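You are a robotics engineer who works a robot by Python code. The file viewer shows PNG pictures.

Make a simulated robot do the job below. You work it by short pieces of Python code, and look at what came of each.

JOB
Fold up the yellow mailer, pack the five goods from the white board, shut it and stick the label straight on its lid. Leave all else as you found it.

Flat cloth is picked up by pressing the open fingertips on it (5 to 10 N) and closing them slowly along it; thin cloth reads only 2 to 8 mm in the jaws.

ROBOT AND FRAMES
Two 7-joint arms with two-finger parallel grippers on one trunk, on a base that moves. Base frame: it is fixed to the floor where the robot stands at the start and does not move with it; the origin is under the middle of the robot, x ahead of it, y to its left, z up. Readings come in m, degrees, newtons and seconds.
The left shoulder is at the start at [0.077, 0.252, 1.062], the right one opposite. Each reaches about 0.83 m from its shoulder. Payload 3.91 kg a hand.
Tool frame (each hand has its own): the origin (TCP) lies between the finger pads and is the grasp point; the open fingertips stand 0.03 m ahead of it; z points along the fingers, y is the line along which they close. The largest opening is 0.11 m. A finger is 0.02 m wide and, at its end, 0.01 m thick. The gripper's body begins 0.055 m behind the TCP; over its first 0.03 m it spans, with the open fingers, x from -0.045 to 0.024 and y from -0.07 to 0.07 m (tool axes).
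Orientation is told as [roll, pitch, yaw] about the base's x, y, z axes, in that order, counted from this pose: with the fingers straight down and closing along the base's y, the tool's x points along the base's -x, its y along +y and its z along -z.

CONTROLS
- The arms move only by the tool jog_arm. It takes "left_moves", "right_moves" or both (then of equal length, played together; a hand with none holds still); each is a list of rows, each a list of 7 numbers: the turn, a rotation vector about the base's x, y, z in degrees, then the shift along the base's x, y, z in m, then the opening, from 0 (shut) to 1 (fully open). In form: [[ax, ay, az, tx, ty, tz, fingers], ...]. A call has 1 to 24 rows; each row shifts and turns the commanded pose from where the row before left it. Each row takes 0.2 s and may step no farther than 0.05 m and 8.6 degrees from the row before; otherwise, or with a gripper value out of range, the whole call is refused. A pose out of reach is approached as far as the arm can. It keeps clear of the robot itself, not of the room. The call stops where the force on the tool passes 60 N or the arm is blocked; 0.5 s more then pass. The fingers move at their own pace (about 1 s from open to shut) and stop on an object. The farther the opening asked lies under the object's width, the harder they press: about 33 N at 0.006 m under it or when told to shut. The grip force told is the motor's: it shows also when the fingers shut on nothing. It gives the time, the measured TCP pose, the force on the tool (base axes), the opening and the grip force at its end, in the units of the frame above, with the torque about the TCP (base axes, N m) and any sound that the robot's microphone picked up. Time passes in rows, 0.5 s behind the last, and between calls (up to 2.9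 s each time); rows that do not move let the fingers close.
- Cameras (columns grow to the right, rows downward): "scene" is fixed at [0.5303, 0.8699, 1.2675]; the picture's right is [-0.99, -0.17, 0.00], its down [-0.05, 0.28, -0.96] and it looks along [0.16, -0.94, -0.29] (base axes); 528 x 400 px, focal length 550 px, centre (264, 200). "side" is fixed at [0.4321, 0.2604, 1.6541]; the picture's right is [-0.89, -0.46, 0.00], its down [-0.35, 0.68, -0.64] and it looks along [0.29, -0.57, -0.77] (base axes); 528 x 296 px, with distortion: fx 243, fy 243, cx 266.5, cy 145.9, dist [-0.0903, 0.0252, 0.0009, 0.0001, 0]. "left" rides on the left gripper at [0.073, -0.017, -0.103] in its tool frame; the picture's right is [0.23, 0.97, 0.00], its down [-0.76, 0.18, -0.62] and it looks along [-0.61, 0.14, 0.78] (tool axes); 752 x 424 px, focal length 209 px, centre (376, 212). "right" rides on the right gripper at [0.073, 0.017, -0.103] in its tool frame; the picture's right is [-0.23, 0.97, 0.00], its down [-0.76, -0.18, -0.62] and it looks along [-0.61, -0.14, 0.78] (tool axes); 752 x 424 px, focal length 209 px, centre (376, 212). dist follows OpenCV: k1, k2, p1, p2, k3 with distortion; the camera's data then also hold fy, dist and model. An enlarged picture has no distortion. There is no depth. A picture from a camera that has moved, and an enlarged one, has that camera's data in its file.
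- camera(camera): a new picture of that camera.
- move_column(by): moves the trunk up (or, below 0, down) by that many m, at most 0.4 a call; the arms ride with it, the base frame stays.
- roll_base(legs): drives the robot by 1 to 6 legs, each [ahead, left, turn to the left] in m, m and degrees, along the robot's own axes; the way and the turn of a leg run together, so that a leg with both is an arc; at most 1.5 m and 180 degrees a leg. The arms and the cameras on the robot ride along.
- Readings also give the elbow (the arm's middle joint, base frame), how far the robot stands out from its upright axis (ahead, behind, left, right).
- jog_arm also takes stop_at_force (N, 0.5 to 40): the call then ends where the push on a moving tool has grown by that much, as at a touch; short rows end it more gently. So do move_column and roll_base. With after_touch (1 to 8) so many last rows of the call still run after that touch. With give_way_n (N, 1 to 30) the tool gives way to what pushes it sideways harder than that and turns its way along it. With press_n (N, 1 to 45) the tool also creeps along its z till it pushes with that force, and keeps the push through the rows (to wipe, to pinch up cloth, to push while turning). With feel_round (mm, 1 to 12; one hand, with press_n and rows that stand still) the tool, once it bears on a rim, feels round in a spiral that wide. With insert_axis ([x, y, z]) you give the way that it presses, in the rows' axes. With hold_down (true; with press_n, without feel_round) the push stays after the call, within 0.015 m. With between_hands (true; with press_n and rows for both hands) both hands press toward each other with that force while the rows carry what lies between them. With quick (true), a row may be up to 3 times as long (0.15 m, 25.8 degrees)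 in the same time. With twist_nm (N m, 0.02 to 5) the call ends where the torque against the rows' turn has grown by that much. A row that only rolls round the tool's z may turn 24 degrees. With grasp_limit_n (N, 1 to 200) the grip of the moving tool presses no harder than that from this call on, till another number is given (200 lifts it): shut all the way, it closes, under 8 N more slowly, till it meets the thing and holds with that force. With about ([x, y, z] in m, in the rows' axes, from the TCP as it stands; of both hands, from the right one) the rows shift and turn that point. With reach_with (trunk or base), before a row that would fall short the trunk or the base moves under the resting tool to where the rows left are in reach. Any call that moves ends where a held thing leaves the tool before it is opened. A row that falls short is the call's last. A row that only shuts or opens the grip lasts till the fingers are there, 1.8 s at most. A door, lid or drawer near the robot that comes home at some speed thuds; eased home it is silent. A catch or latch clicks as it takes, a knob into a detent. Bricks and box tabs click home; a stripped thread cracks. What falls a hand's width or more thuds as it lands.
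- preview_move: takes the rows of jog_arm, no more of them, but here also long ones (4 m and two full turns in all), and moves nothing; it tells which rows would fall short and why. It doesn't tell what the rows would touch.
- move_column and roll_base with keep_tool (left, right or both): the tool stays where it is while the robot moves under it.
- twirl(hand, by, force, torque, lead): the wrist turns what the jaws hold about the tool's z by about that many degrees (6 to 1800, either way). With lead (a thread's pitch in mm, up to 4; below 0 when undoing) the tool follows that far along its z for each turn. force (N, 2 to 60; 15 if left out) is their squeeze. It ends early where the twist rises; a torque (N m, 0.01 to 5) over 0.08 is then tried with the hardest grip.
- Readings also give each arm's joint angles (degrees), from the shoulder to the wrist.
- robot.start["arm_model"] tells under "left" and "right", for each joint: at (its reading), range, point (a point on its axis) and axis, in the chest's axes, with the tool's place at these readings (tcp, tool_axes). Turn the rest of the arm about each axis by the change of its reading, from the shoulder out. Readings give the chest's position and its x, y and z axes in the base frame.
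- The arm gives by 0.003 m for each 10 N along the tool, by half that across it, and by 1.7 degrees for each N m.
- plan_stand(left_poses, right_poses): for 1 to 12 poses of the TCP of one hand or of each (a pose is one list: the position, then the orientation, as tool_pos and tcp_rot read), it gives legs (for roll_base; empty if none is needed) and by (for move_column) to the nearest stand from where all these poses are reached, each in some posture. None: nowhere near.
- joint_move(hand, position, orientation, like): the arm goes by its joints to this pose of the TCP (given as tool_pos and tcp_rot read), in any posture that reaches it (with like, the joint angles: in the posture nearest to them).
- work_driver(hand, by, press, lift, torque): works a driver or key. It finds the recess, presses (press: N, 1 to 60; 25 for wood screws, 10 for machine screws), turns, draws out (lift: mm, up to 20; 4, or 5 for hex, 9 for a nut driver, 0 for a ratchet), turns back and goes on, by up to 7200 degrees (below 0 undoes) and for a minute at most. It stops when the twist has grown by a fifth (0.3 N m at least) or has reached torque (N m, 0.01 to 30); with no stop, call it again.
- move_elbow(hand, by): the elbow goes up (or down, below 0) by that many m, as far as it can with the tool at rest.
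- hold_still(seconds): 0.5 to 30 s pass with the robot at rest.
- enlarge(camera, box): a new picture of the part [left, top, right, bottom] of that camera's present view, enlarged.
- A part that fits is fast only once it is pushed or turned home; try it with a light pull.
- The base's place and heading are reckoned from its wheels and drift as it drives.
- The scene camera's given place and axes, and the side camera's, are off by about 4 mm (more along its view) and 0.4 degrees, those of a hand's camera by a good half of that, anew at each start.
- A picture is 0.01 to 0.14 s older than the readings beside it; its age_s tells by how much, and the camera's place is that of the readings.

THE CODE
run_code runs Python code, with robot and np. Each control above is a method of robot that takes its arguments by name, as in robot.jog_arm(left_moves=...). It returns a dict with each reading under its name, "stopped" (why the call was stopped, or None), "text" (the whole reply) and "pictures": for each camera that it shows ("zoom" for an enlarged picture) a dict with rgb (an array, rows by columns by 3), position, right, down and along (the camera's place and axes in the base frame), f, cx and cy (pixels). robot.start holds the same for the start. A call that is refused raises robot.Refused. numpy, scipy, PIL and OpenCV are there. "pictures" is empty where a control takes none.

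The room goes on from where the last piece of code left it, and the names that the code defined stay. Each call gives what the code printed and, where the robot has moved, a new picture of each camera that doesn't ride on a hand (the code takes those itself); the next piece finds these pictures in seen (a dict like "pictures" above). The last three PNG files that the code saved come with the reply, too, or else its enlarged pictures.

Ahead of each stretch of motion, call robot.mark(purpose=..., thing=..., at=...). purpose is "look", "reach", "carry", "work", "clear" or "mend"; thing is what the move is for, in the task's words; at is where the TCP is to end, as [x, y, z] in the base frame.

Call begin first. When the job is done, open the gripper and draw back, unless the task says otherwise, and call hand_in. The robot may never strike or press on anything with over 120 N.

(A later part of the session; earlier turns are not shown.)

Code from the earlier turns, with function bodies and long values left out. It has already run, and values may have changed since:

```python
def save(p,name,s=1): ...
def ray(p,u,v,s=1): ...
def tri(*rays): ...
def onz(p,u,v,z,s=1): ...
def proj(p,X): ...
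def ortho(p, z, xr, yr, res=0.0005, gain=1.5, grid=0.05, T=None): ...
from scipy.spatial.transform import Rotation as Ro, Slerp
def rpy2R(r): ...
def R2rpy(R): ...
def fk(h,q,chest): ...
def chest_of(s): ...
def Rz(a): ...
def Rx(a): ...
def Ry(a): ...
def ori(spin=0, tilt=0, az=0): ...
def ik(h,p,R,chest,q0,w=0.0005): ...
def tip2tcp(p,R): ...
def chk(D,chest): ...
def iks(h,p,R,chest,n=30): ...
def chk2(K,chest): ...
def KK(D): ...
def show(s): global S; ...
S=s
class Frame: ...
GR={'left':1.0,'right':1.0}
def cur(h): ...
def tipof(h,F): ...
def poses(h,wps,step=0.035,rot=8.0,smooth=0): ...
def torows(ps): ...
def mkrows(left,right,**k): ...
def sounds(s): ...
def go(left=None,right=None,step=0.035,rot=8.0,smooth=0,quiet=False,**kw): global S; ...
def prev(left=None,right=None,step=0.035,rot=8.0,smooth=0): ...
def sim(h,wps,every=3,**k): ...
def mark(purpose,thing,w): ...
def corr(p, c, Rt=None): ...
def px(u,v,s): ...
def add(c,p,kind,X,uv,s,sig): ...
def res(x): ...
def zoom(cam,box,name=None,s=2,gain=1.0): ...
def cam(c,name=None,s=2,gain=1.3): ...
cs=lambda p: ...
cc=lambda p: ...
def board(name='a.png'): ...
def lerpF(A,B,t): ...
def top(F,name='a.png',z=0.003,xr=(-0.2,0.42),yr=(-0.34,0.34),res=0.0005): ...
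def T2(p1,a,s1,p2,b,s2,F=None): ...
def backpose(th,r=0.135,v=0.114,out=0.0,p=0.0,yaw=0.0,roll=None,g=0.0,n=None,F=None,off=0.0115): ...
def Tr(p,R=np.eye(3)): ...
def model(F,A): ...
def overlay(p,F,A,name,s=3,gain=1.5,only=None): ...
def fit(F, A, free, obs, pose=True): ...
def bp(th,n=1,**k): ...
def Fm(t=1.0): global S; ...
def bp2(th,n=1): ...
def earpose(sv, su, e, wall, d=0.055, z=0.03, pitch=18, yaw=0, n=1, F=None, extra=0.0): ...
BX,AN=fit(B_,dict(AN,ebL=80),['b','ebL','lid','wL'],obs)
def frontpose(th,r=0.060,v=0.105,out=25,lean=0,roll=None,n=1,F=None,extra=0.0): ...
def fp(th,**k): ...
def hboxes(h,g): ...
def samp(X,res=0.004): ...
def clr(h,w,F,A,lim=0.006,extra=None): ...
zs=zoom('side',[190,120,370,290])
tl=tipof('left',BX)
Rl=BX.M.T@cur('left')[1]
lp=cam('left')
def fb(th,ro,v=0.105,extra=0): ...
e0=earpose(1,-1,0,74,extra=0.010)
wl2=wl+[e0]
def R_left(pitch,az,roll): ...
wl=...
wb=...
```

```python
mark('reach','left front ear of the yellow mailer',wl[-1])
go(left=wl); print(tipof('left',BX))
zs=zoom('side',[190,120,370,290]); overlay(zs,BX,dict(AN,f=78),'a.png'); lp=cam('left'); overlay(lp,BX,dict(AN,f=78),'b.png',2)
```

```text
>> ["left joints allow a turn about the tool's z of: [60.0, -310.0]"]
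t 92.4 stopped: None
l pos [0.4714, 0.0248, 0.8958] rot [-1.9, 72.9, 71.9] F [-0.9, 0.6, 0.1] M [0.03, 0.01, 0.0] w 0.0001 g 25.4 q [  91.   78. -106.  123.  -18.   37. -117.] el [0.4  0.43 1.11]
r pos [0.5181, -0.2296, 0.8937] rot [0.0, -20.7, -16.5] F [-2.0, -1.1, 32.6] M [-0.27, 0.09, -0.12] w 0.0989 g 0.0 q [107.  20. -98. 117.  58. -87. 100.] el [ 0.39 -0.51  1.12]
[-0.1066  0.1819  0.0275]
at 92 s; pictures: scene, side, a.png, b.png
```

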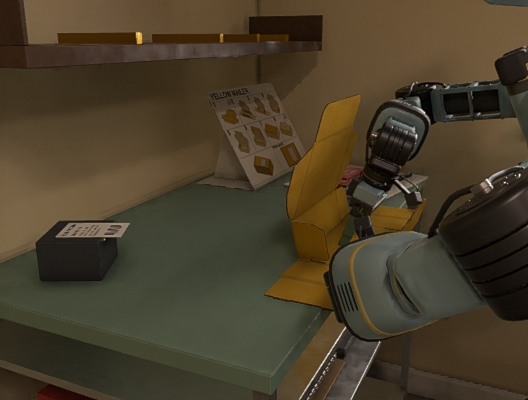

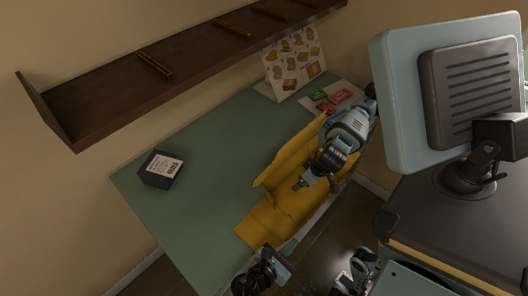

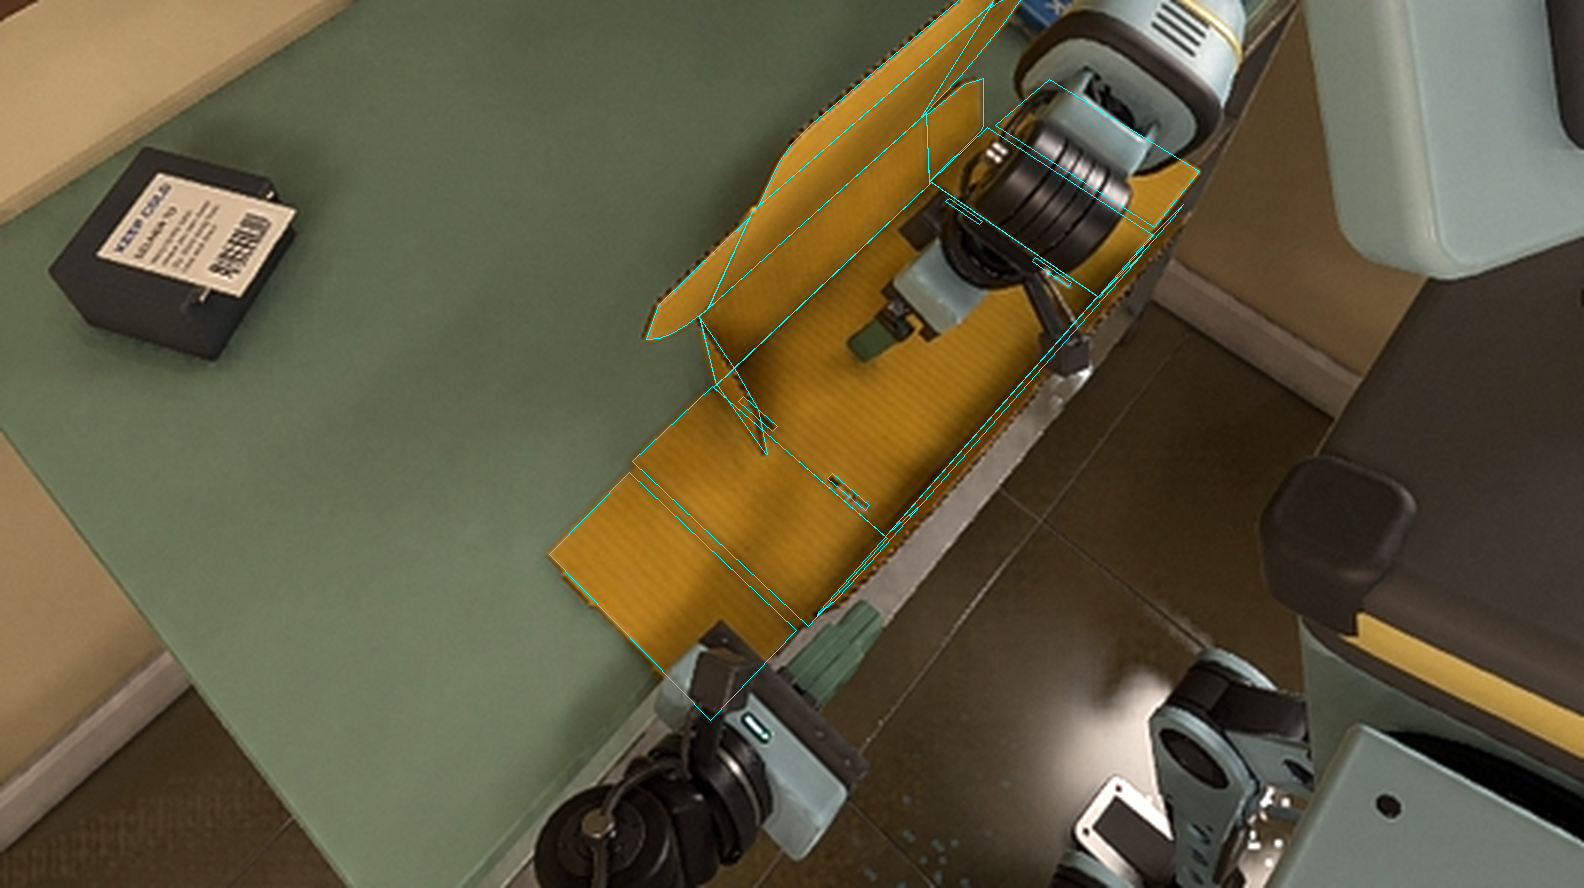

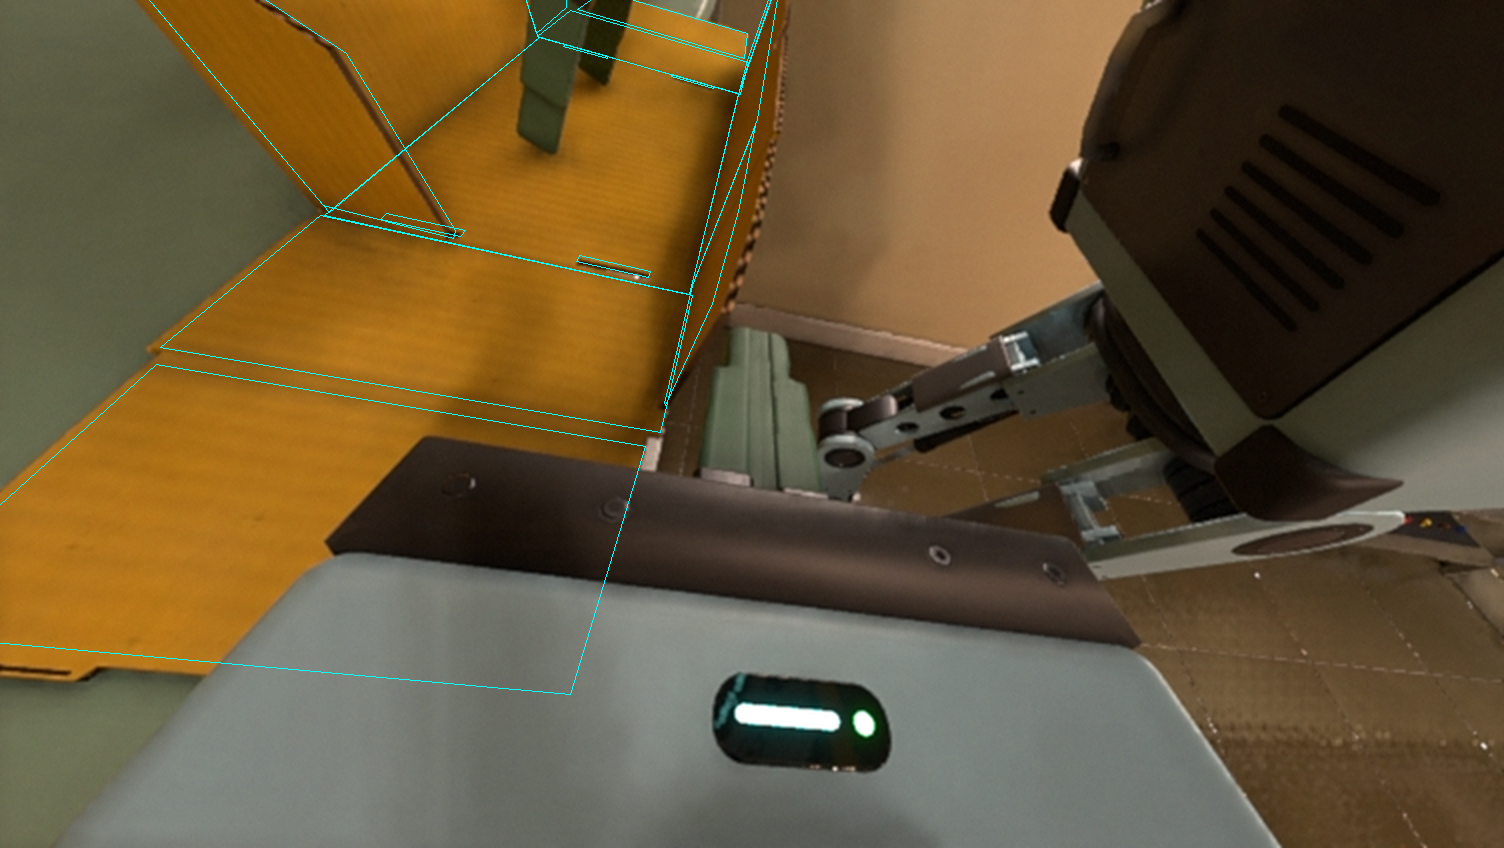

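```python
wb=[earpose(1,-1,e,w,z=0.032) for e,w in [(0,73),(15,76),(30,79),(45,79),(60,78),(75,76),(90,74),(102,72),(114,70),(126,68),(136,66),(145,65),(151,65)]]
mark('work','left front ear of the yellow mailer',wb[-1])
go(left=wb); print(tipof('left',BX))
lp=cam('left'); overlay(lp,BX,dict(AN,f=66,efL=145),'b.png',2); zs=zoom('side',[190,120,370,290]); overlay(zs,BX,dict(AN,f=66,efL=145),'a.png')
```

```text
>> ["left joints allow a turn about the tool's z of: [100.0, -330.0]"]
t 95.2 stopped: None
l pos [0.4905, -0.0871, 0.9] rot [-0.9, 72.1, 72.9] F [0.6, 0.7, 0.7] M [-0.02, -0.01, 0.0] w 0.0001 g 25.6 q [  97.   59. -108.  120.  -17.   22. -108.] el [0.48 0.36 1.09]
r pos [0.5181, -0.2296, 0.8938] rot [0.0, -20.7, -16.5] F [-2.8, -0.5, 32.3] M [-0.26, 0.1, -0.04] w 0.0989 g 0.6 q [107.  20. -98. 117.  58. -87. 101.] el [ 0.39 -0.51  1.11]
[-0.0564  0.0802  0.0313]
at 95 s; pictures: scene, side, b.png, a.png
```

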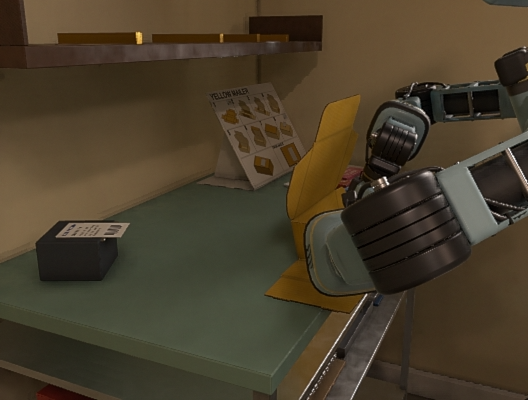

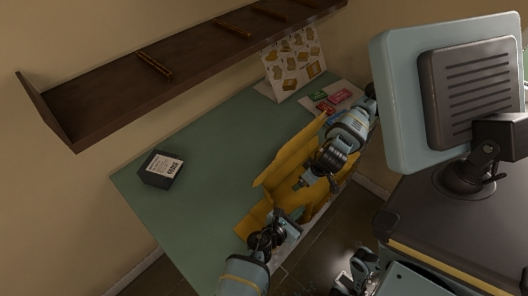

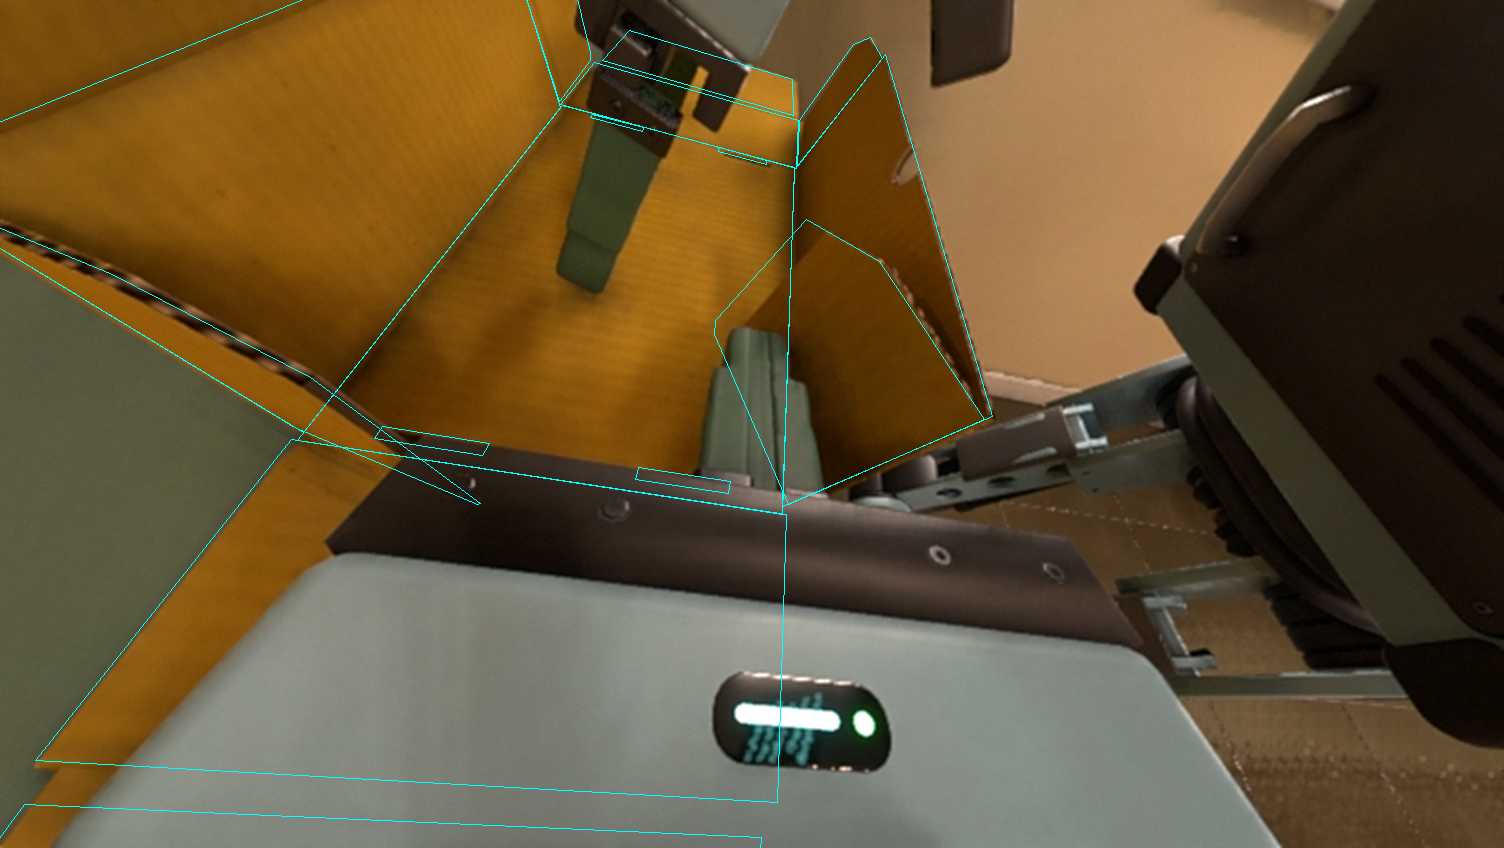

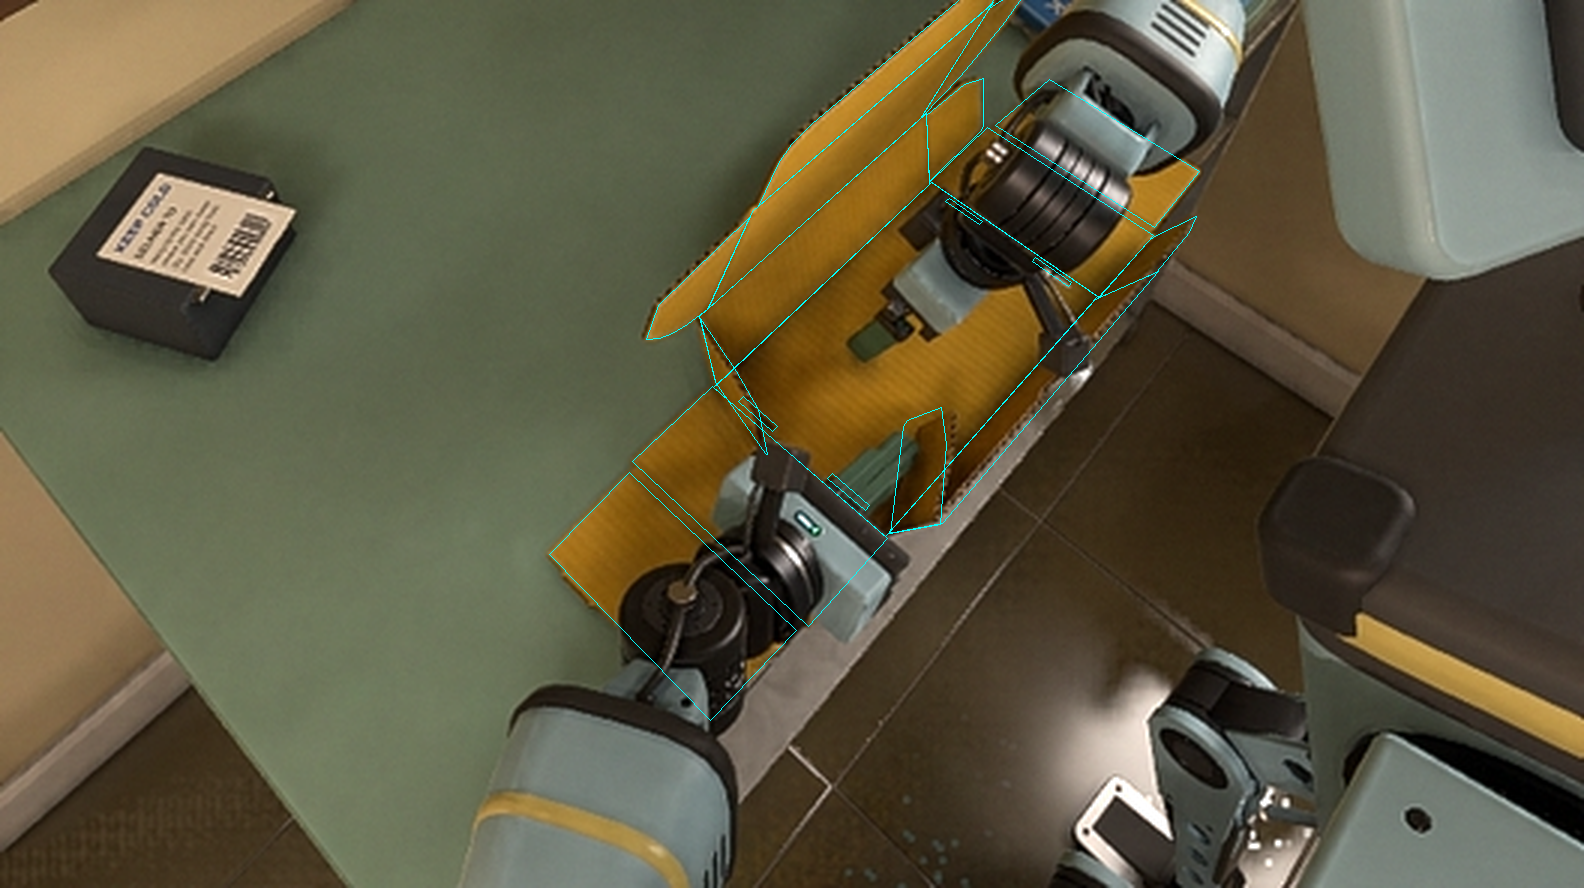

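```python
wb=[earpose(1,-1,e,w,z=0.032) for e,w in [(157,64),(163,63),(163,63),(150,66),(132,69),(112,71),(95,72),(80,72)]]
Rk=ori(0,40,-90)
wc=[BX.pose((-0.045,0.18,0.04),R_left(24,-90,22),0),BX.pose((-0.058,0.26,0.04),R_left(38,-90,-0)@np.eye(3),0)]
# turn from camera-up to camera-toward-robot on the way out
wc=[BX.pose((-0.042,0.185,0.045),R_left(25,-90,-16),0),BX.pose((-0.058,0.27,0.045),R_left(40,-90,-60),0),BX.pose((-0.063,0.315,0.012),R_left(50,-90,-90),0)]
print(np.round(R_left(50,-90,-90)-Rk,3).max())
A1=dict(AN,f=72,efL=85)
for w in wc: print(clr('left',w,BX,A1))
sim('left',wb+wc); prev(left=wb+wc)
```

```text
0.0



0 [  97.   59. -108.  120.  -17.   22. -108.] e 0.000 0.0 el [0.37 0.47 0.23] wr [0.5  0.23 0.1 ]
3 [  97.   59. -109.  122.  -17.   20. -108.] e 0.000 0.0 el [0.37 0.48 0.23] wr [0.49 0.22 0.1 ]
6 [  98.   60. -107.  114.  -15.   30. -108.] e 0.000 0.0 el [0.37 0.48 0.24] wr [0.53 0.26 0.1 ]
9 [ 100.   68. -108.  116.  -20.   35. -111.] e 0.000 0.0 el [0.33 0.5  0.25] wr [0.52 0.3  0.11]
12 [ 106.   74. -109.  117.  -32.   41. -117.] e 0.000 0.0 el [0.3  0.51 0.27] wr [0.52 0.33 0.15]
15 [ 108.   79. -107.  118.  -42.   48. -130.] e 0.000 0.0 el [0.27 0.52 0.28] wr [0.51 0.36 0.17]
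18 [ 109.   83. -106.  118.  -51.   52. -147.] e 0.000 0.0 el [0.25 0.53 0.29] wr [0.5  0.38 0.19]
21 [ 109.   85. -106.  118.  -59.   54. -167.] e 0.000 0.0 el [0.24 0.53 0.29] wr [0.5  0.39 0.18]
rows 21 every row is in reach
at 95 s; pictures: scene, side
```

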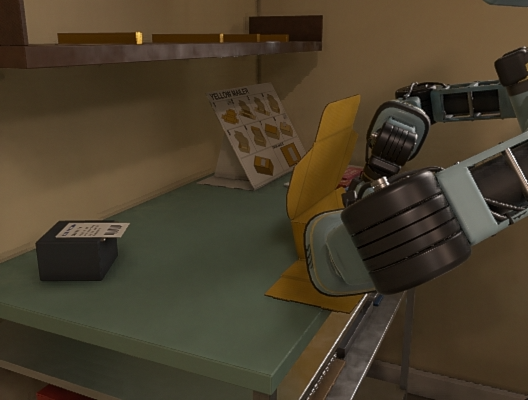

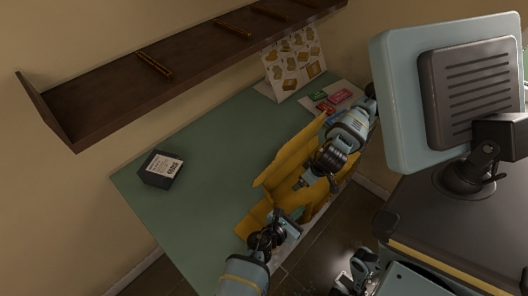

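```python
wc=[BX.pose((-0.042,0.185,0.042),R_left(24,-90,0),0),BX.pose((-0.058,0.27,0.04),R_left(36,-90,0),0),BX.pose((-0.063,0.312,0.015),R_left(45,-90,0),0)]
mark('work','left front ear of the yellow mailer',wb[1])
go(left=wb[:3],quiet=True); print(S['left_contact_force'])
mark('reach','left side wall of the yellow mailer',wc[-1])
go(left=wb[3:]+wc,smooth=1); print(tipof('left',BX))
lp=cam('left','b.png'); zs=zoom('side',[190,120,370,290],'a.png',3,1.5); zc=zoom('scene',[230,150,440,330],'c.png',2.5,1.5)
```

```text
>> ["left joints allow a turn about the tool's z of: [100.0, -330.0]"]
[0.8, -0.9, 0.6]
  >> ["left joints allow a turn about the tool's z of: [80.0, -260.0]"]
t 98.8 stopped: None
l pos [0.5485, 0.1302, 0.896] rot [0.1, 44.7, 73.6] F [-0.1, 0.7, 0.0] M [0.02, 0.02, -0.01] w 0.0001 g 25.6 q [ 116.   85. -115.  116.  -52.   53.  -84.] el [0.37 0.45 1.15]
r pos [0.5182, -0.2296, 0.8938] rot [0.0, -20.6, -16.5] F [-1.5, -1.1, 31.5] M [-0.27, 0.12, -0.1] w 0.0989 g 0.5 q [107.  20. -98. 117.  58. -87. 100.] el [ 0.39 -0.51  1.11]
[-0.0629  0.3125  0.0152]
at 99 s; pictures: scene, side, b.png, a.png, c.png
```

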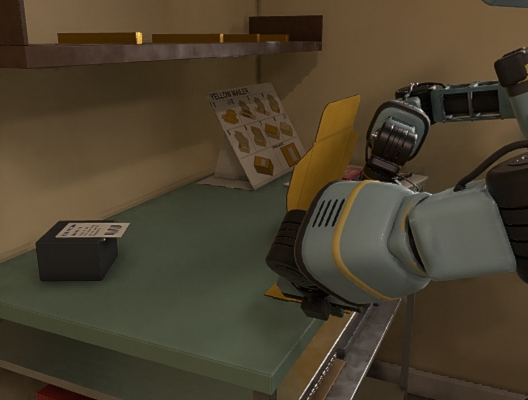

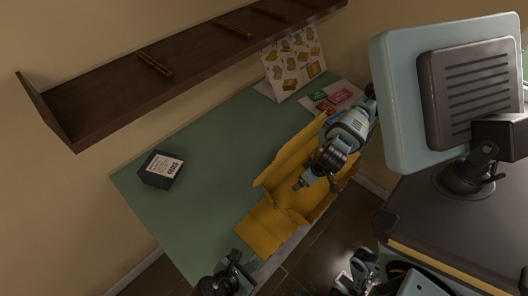

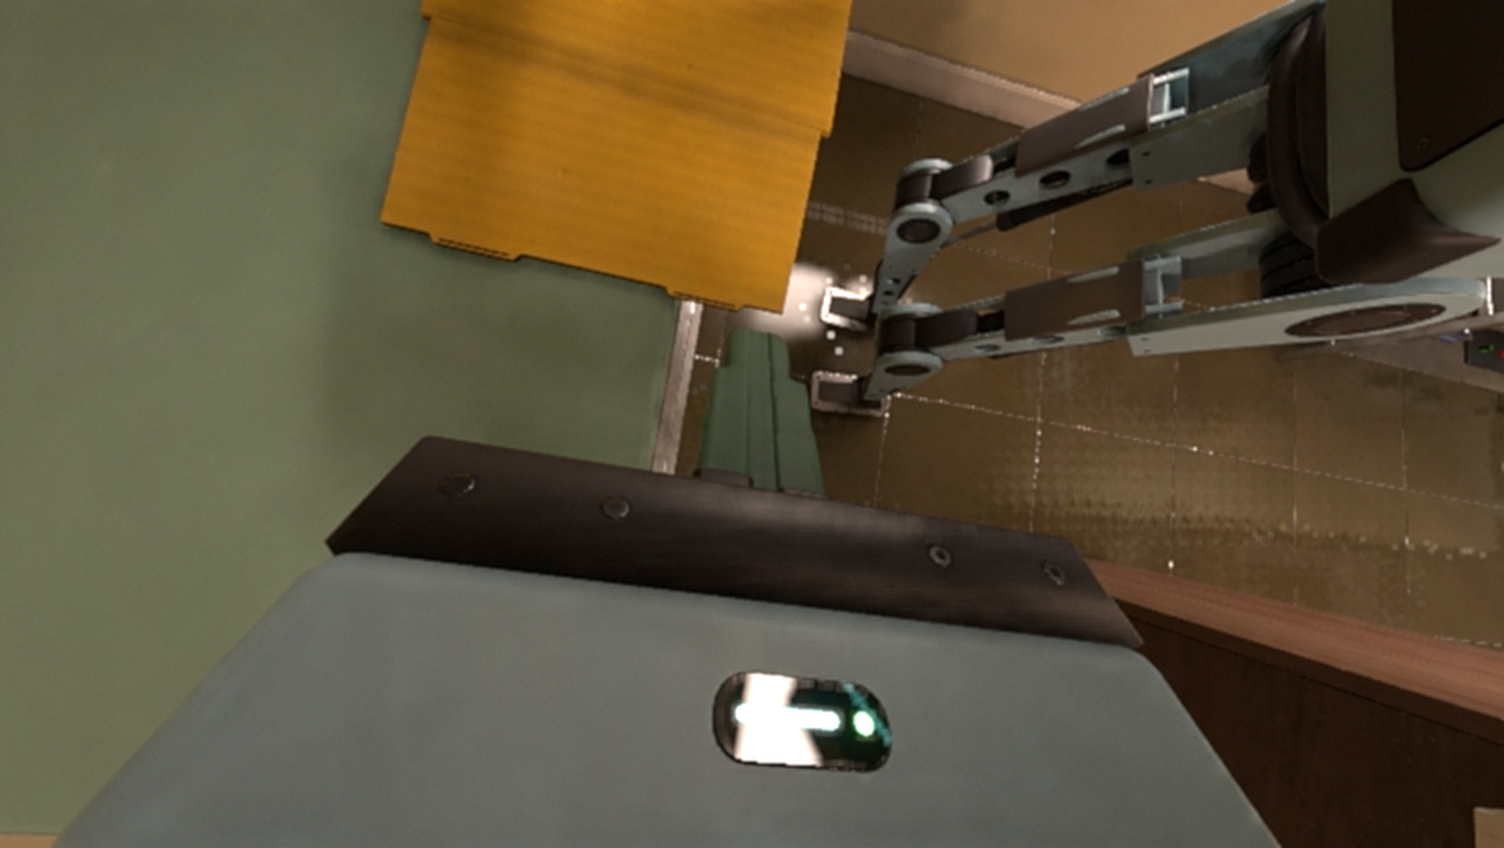

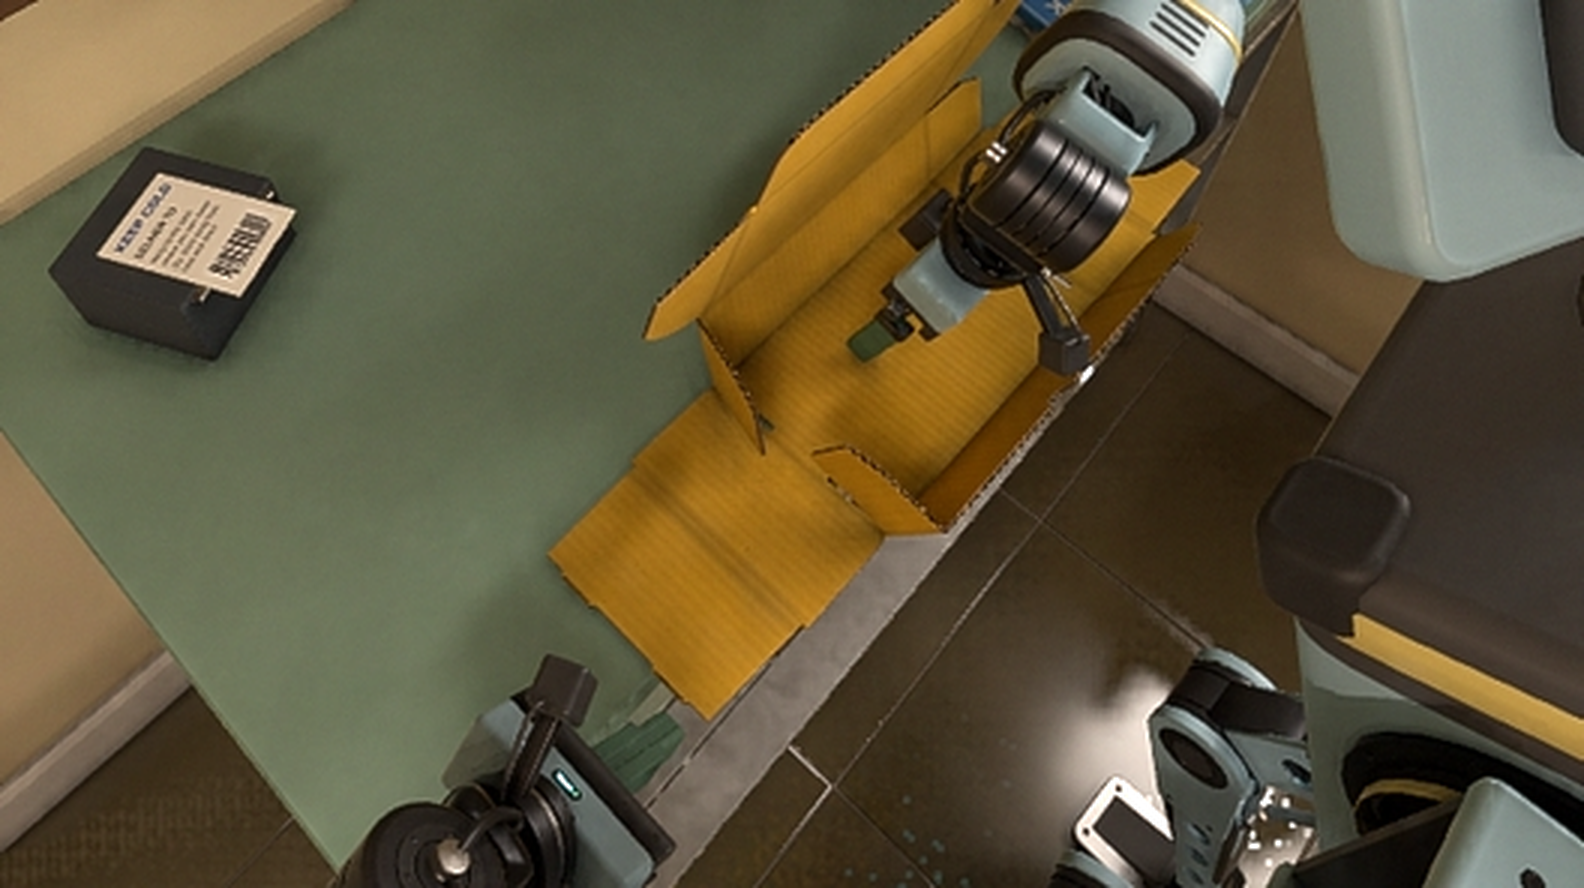

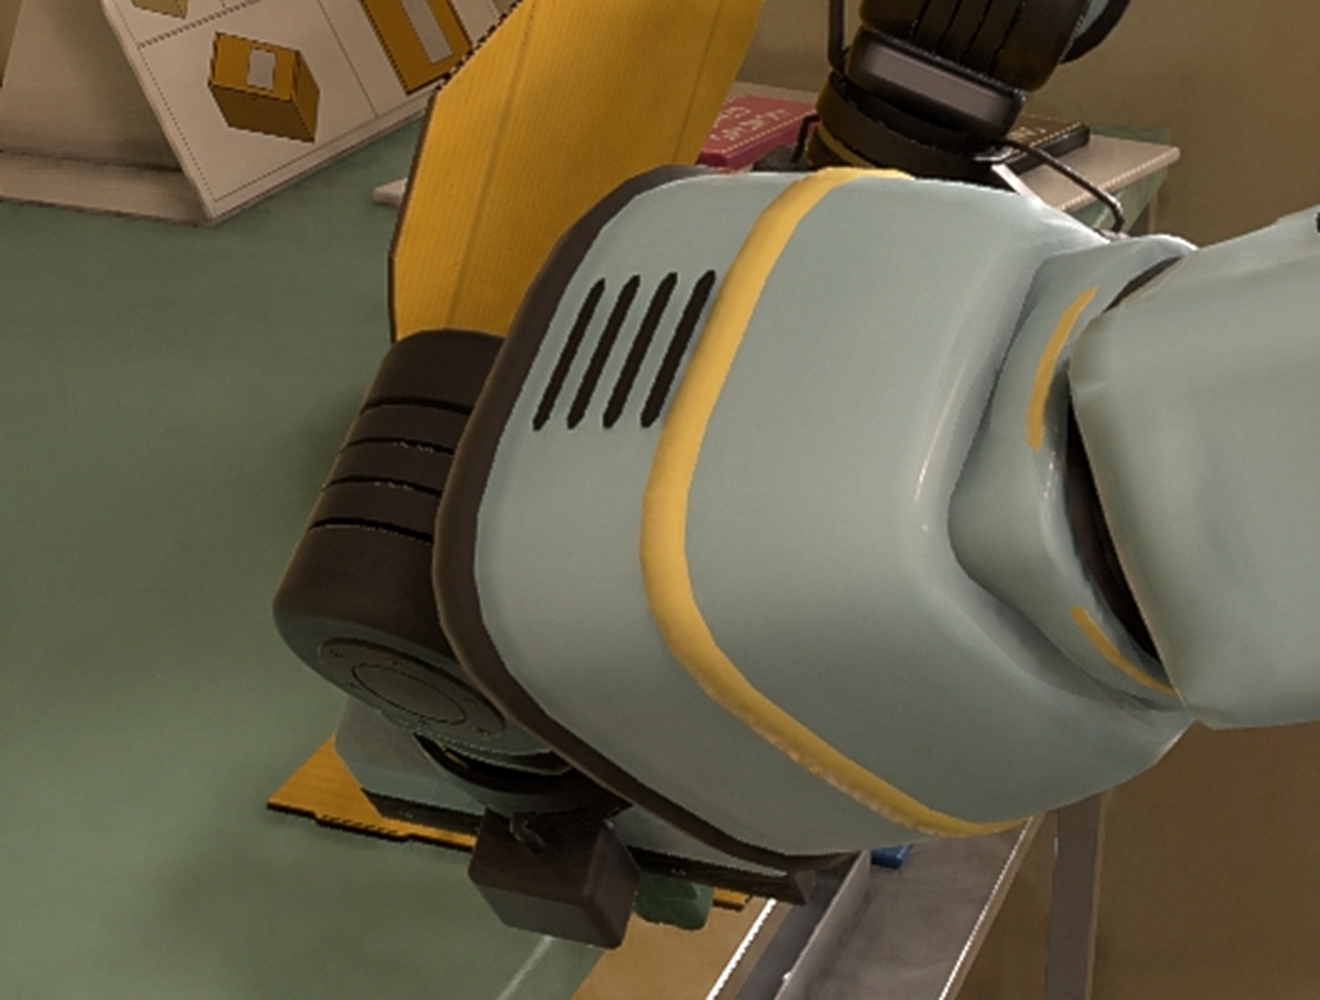

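```python
obs=[(zs,3,'iL',1,(547,554)),(zs,3,'iL',2,(708,720)),(zs,3,'iR',2,(1199,171)),(zs,3,'sfL',3,(828,480)),(zs,3,'efL',3,(814,455)),(zs,3,'efL',4,(850,448)),(zs,3,'f',1,(946,532)),(zs,3,'efR',3,(1201,227)),(zs,3,'ebL',4,(736,372)),(zs,3,'ebL',5,(698,320)),(zs,3,'ebR',4,(963,81)),(zs,3,'wL',4,(644,338)),(zs,3,'lid',1,(750,209)),(lp,2,'iL',1,(382,221)),(lp,2,'iL',2,(783,311))]
BX,AN=fit(BX,dict(AN,f=63,efL=92),['b','ebL','lid','f','efL'],obs)
overlay(zs,BX,AN,'a.png'); P_=model(BX,AN); print(np.array([BX.l(p) for p in P_['efL']]),np.array([BX.l(p) for p in P_['ebL']]))
```

```text
res mm [ 0.5 -0.2 -0.3  1.2  3.3  3.3 -0.7  0.   6.1 -2.8  9.1 15.2 -8.  -8.5 -5.1 -8.9 -1.  -1.8  0.4 -1.2  2.   3.7 -0.3 -0.1 -0.5  0.6 -1.6  0.9 -2.2  1.9]
pose [ 0.5491 -0.0615  0.    ] -1.5 {'b': 77.2, 'ebL': 73.7, 'lid': 26.4, 'f': 70.6, 'efL': 77.6}
[[-0.0796  0.1248  0.0043]
 [-0.0145  0.14    0.0283]
 [-0.0124  0.1408  0.0333]
 [-0.0297  0.1408  0.0823]
 [-0.0576  0.1353  0.0858]
 [-0.1039  0.1248  0.0732]] [[0.0793 0.1248 0.0044]
 [0.013  0.1448 0.0205]
 [0.0105 0.1458 0.0251]
 [0.0219 0.1458 0.0759]
 [0.0488 0.1386 0.0826]
 [0.0954 0.1248 0.0756]]
at 99 s; pictures: a.png
```

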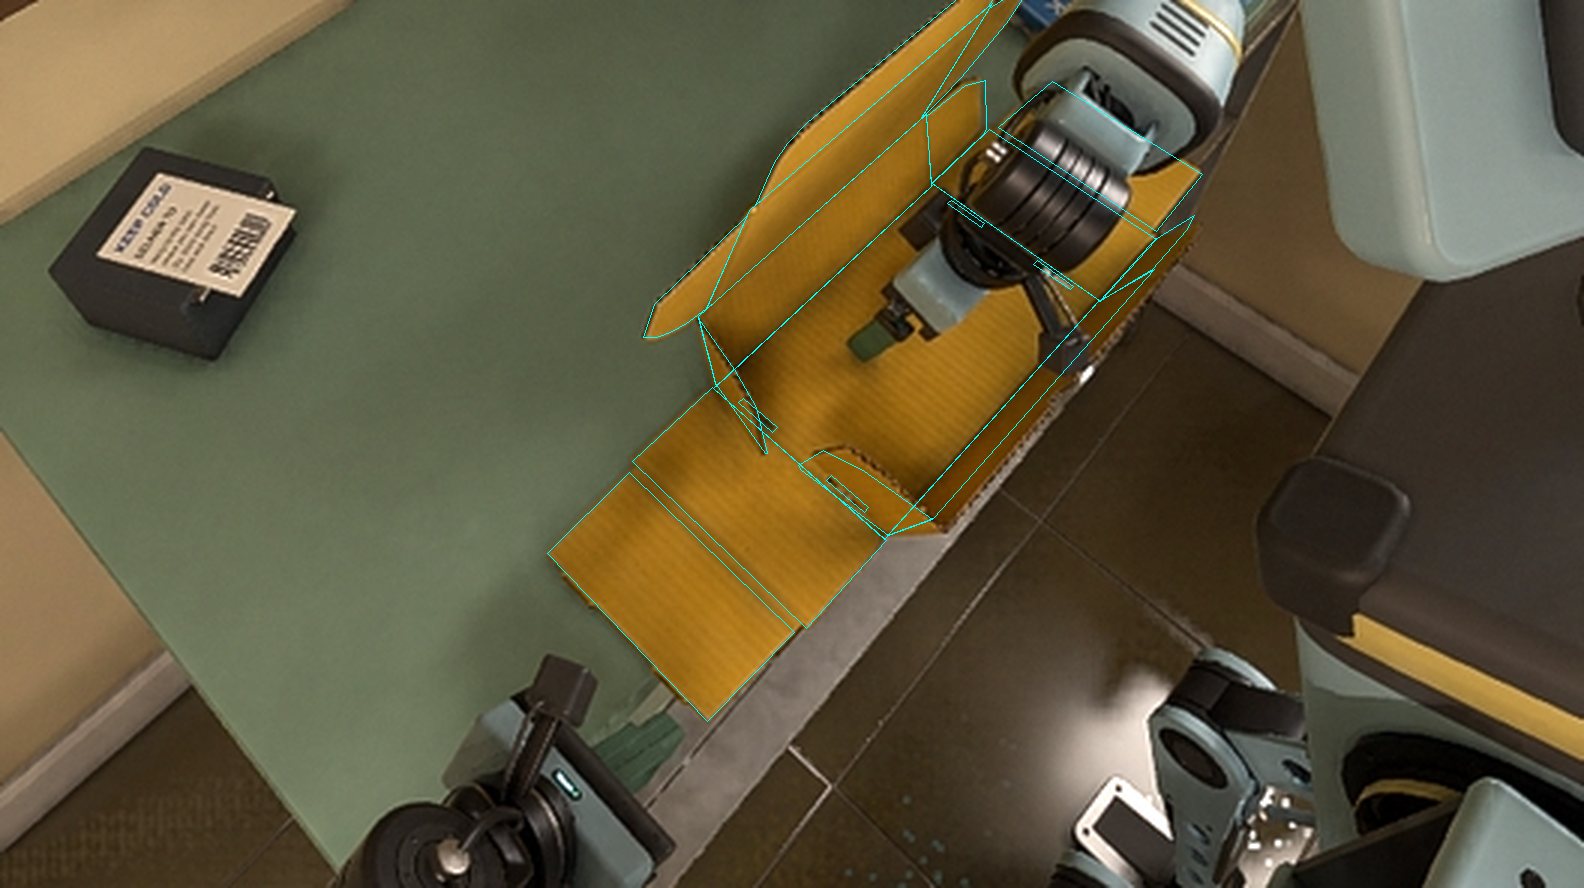

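```python
obs[4]=(zs,3,'efL',2,(814,455)); obs[5]=(zs,3,'efL',3,(850,448))
BX,AN=fit(BX,dict(AN,f=63,efL=85),['b','ebL','lid','f','efL'],obs)
overlay(zs,BX,AN,'a.png'); P_=model(BX,AN); print(np.array([BX.l(p) for p in P_['efL']]))
```

```text
res mm [ 0.9  0.2  0.9  0.7  0.3  0.5 -0.8 -0.9 -0.1 -0.7 -0.3  0.4  1.8  1.   0.3 -3.3 -0.6 -1.1  0.6 -0.9  0.6  2.7  0.2  0.2 -0.5  0.3 -0.8  1.1 -1.5  1. ]
pose [ 0.5506 -0.0621  0.    ] -1.09 {'b': 78.1, 'ebL': 73.3, 'lid': 25.3, 'f': 60.8, 'efL': 84.0}
[[-0.0801  0.1248  0.0041]
 [-0.0189  0.1322  0.0394]
 [-0.0177  0.1326  0.0447]
 [-0.043   0.1326  0.0901]
 [-0.0714  0.1299  0.0886]
 [-0.1157  0.1248  0.0678]]
at 99 s; pictures: a.png
```

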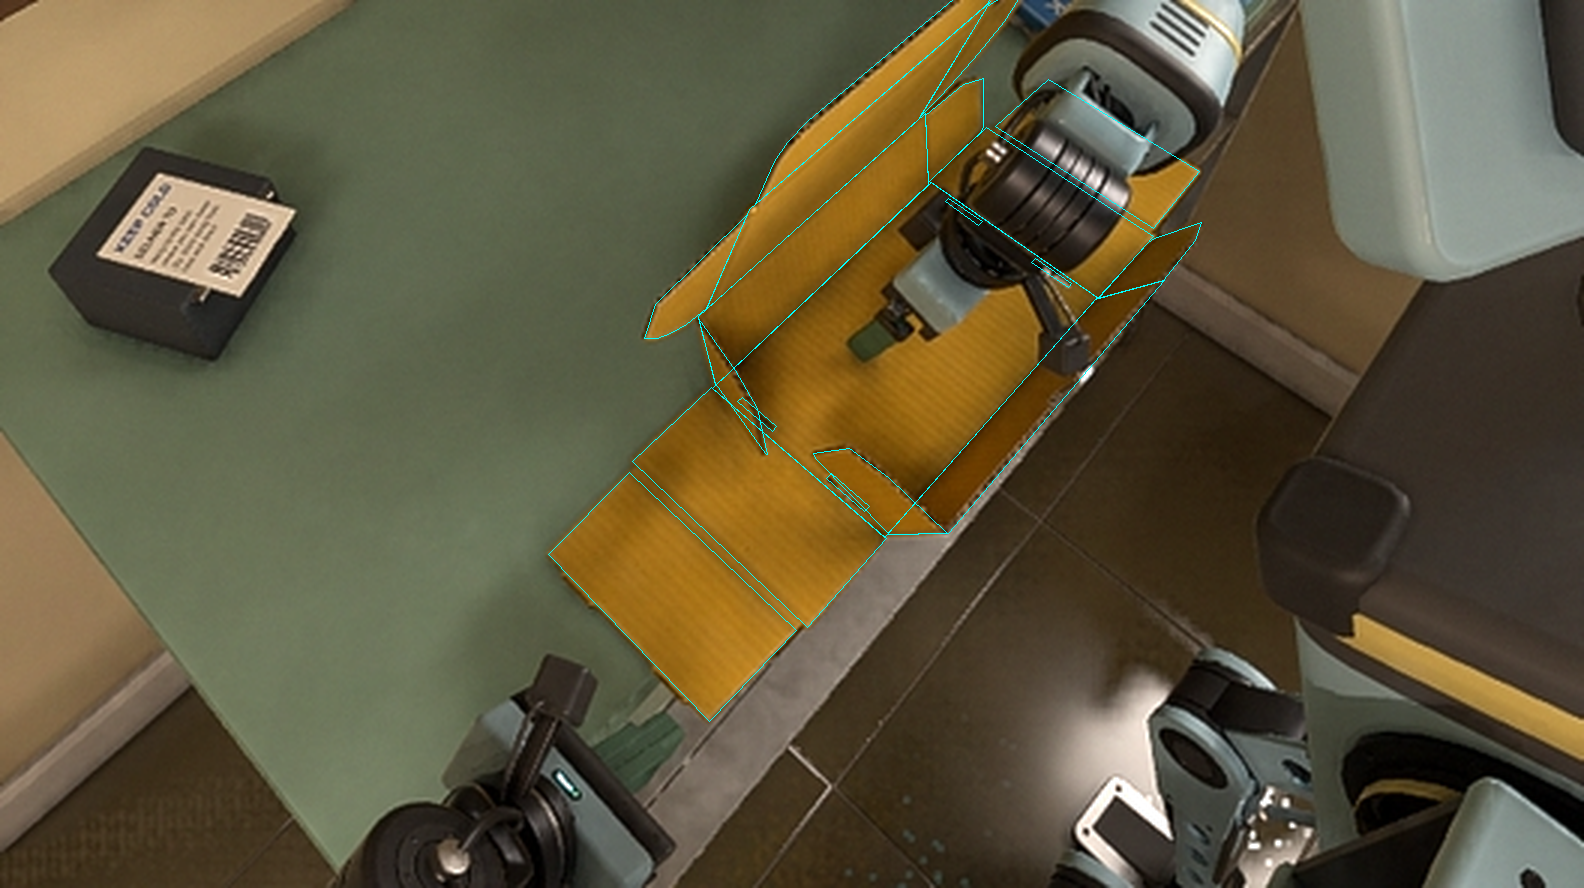

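```python
R9=ori(90)
wr=[BX.pose((0.005,-0.025,0.05),ori(10,14,0),0.9,2),BX.pose((-0.035,-0.033,0.095),ori(45,5,0),1.0),BX.pose((-0.069,-0.035,0.098),ori(85,0,0),1.0),BX.pose((-0.069,-0.035,0.068),R9,1.0,2),BX.pose((-0.064,-0.035,0.03),R9,1.0,2),BX.pose((-0.063,-0.035,0.016),R9,1.0,1)]
for w in poses('right',wr,smooth=0)[1::2]: print(clr('right',w,BX,AN,lim=0.008))
sim('right',wr); prev(right=wr)
```

```text
tip+/f 6
tip+/f 8, root+/f 1
0 [107.  20. -98. 117.  58. -87. 101.] e 0.000 0.0 el [ 0.51 -0.39  0.25] wr [ 0.49 -0.08  0.21]
3 [113.  22. -93. 119.  74. -89.  81.] e 0.000 0.0 el [ 0.51 -0.4   0.29] wr [ 0.5  -0.09  0.27]
6 [115.  23. -90. 120.  84. -90.  60.] e 0.000 0.0 el [ 0.51 -0.4   0.3 ] wr [ 0.5  -0.09  0.3 ]
9 [116.  24. -88. 122.  89. -91.  41.] e 0.000 0.0 el [ 0.51 -0.4   0.31] wr [ 0.49 -0.1   0.32]
12 [116.  24. -88. 123.  91. -92.  23.] e 0.000 0.0 el [ 0.51 -0.4   0.31] wr [ 0.48 -0.1   0.32]
15 [113.  23. -91. 123.  88. -90.  11.] e 0.000 0.0 el [ 0.51 -0.4   0.29] wr [ 0.48 -0.1   0.29]
18 [108.  23. -95. 121.  81. -86.  10.] e 0.000 0.0 el [ 0.5  -0.4   0.26] wr [ 0.49 -0.1   0.24]
rows 18 every row is in reach
at 99 s; pictures: scene, side
```

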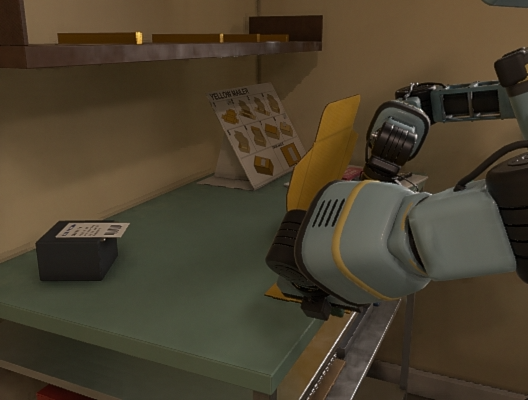

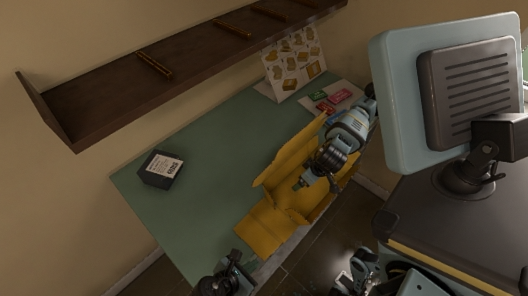

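```python
def poses(h,wps,step=0.035,rot=8.0,smooth=0):
    p,R=cur(h); g=GR[h]
    if COMP.get(h): p=p+np.array([0,0,-0.00042*S[h+'_contact_force'][2]])
    out=[(p,R,g)]
    for w in wps:
        P,Q,G_,n=w
        rv=Ro.from_matrix(Q@R.T).as_rotvec()
        m=max(1,int(np.ceil(max(np.linalg.norm(P-p)/step,np.degrees(np.linalg.norm(rv))/rot)-1e-6)))
        if n: m=max(n,int(np.ceil(max(np.linalg.norm(P-p)/0.049,np.degrees(np.linalg.norm(rv))/8.5))))
        for i in range(1,m+1):
            t=i/m; out.append((p+(P-p)*t,Ro.from_rotvec(rv*t).as_matrix()@R,g+(G_-g)*t))
        p,R,g=P,Q,G_
    for k in range(smooth):
        Ps=[o[0] for o in out]
        out=[out[0]]+[((Ps[i-1]+2*Ps[i]+Ps[i+1])/4,out[i][1],out[i][2]) for i in range(1,len(out)-1)]+[out[-1]]
    return out
def sounds(s):
    return [l for l in s['text'].split('\n') if not l.startswith(('left_','right_','t:','trunk','robot x','stands','chest','left joints allow','right joints allow'))]
COMP={'right':True}
mark('reach','front wall of the yellow mailer',wr[-1])
go(right=wr); COMP={}; print(tipof('right',BX))
zs=zoom('side',[190,120,370,290]); overlay(zs,BX,AN,'a.png'); rp=cam('right'); overlay(rp,BX,AN,'b.png',2)
```

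```text
t 102.9 stopped: None
l pos [0.5495, 0.1303, 0.8952] rot [0.1, 44.7, 73.7] F [-0.3, 0.0, 0.0] M [-0.03, -0.04, 0.0] w 0.0001 g 25.2 q [ 116.   85. -115.  115.  -52.   53.  -84.] el [0.37 0.45 1.15]
r pos [0.4447, -0.2234, 0.9048] rot [0.1, 1.1, 73.3] F [0.6, 0.3, -0.1] M [-0.03, 0.03, 0.01] w 0.1077 g 0.0 q [108.  23. -96. 121.  81. -87.  10.] el [ 0.38 -0.52  1.12]
[-0.0618 -0.0361  0.0153]
at 103 s; pictures: scene, side, a.png, b.png
```

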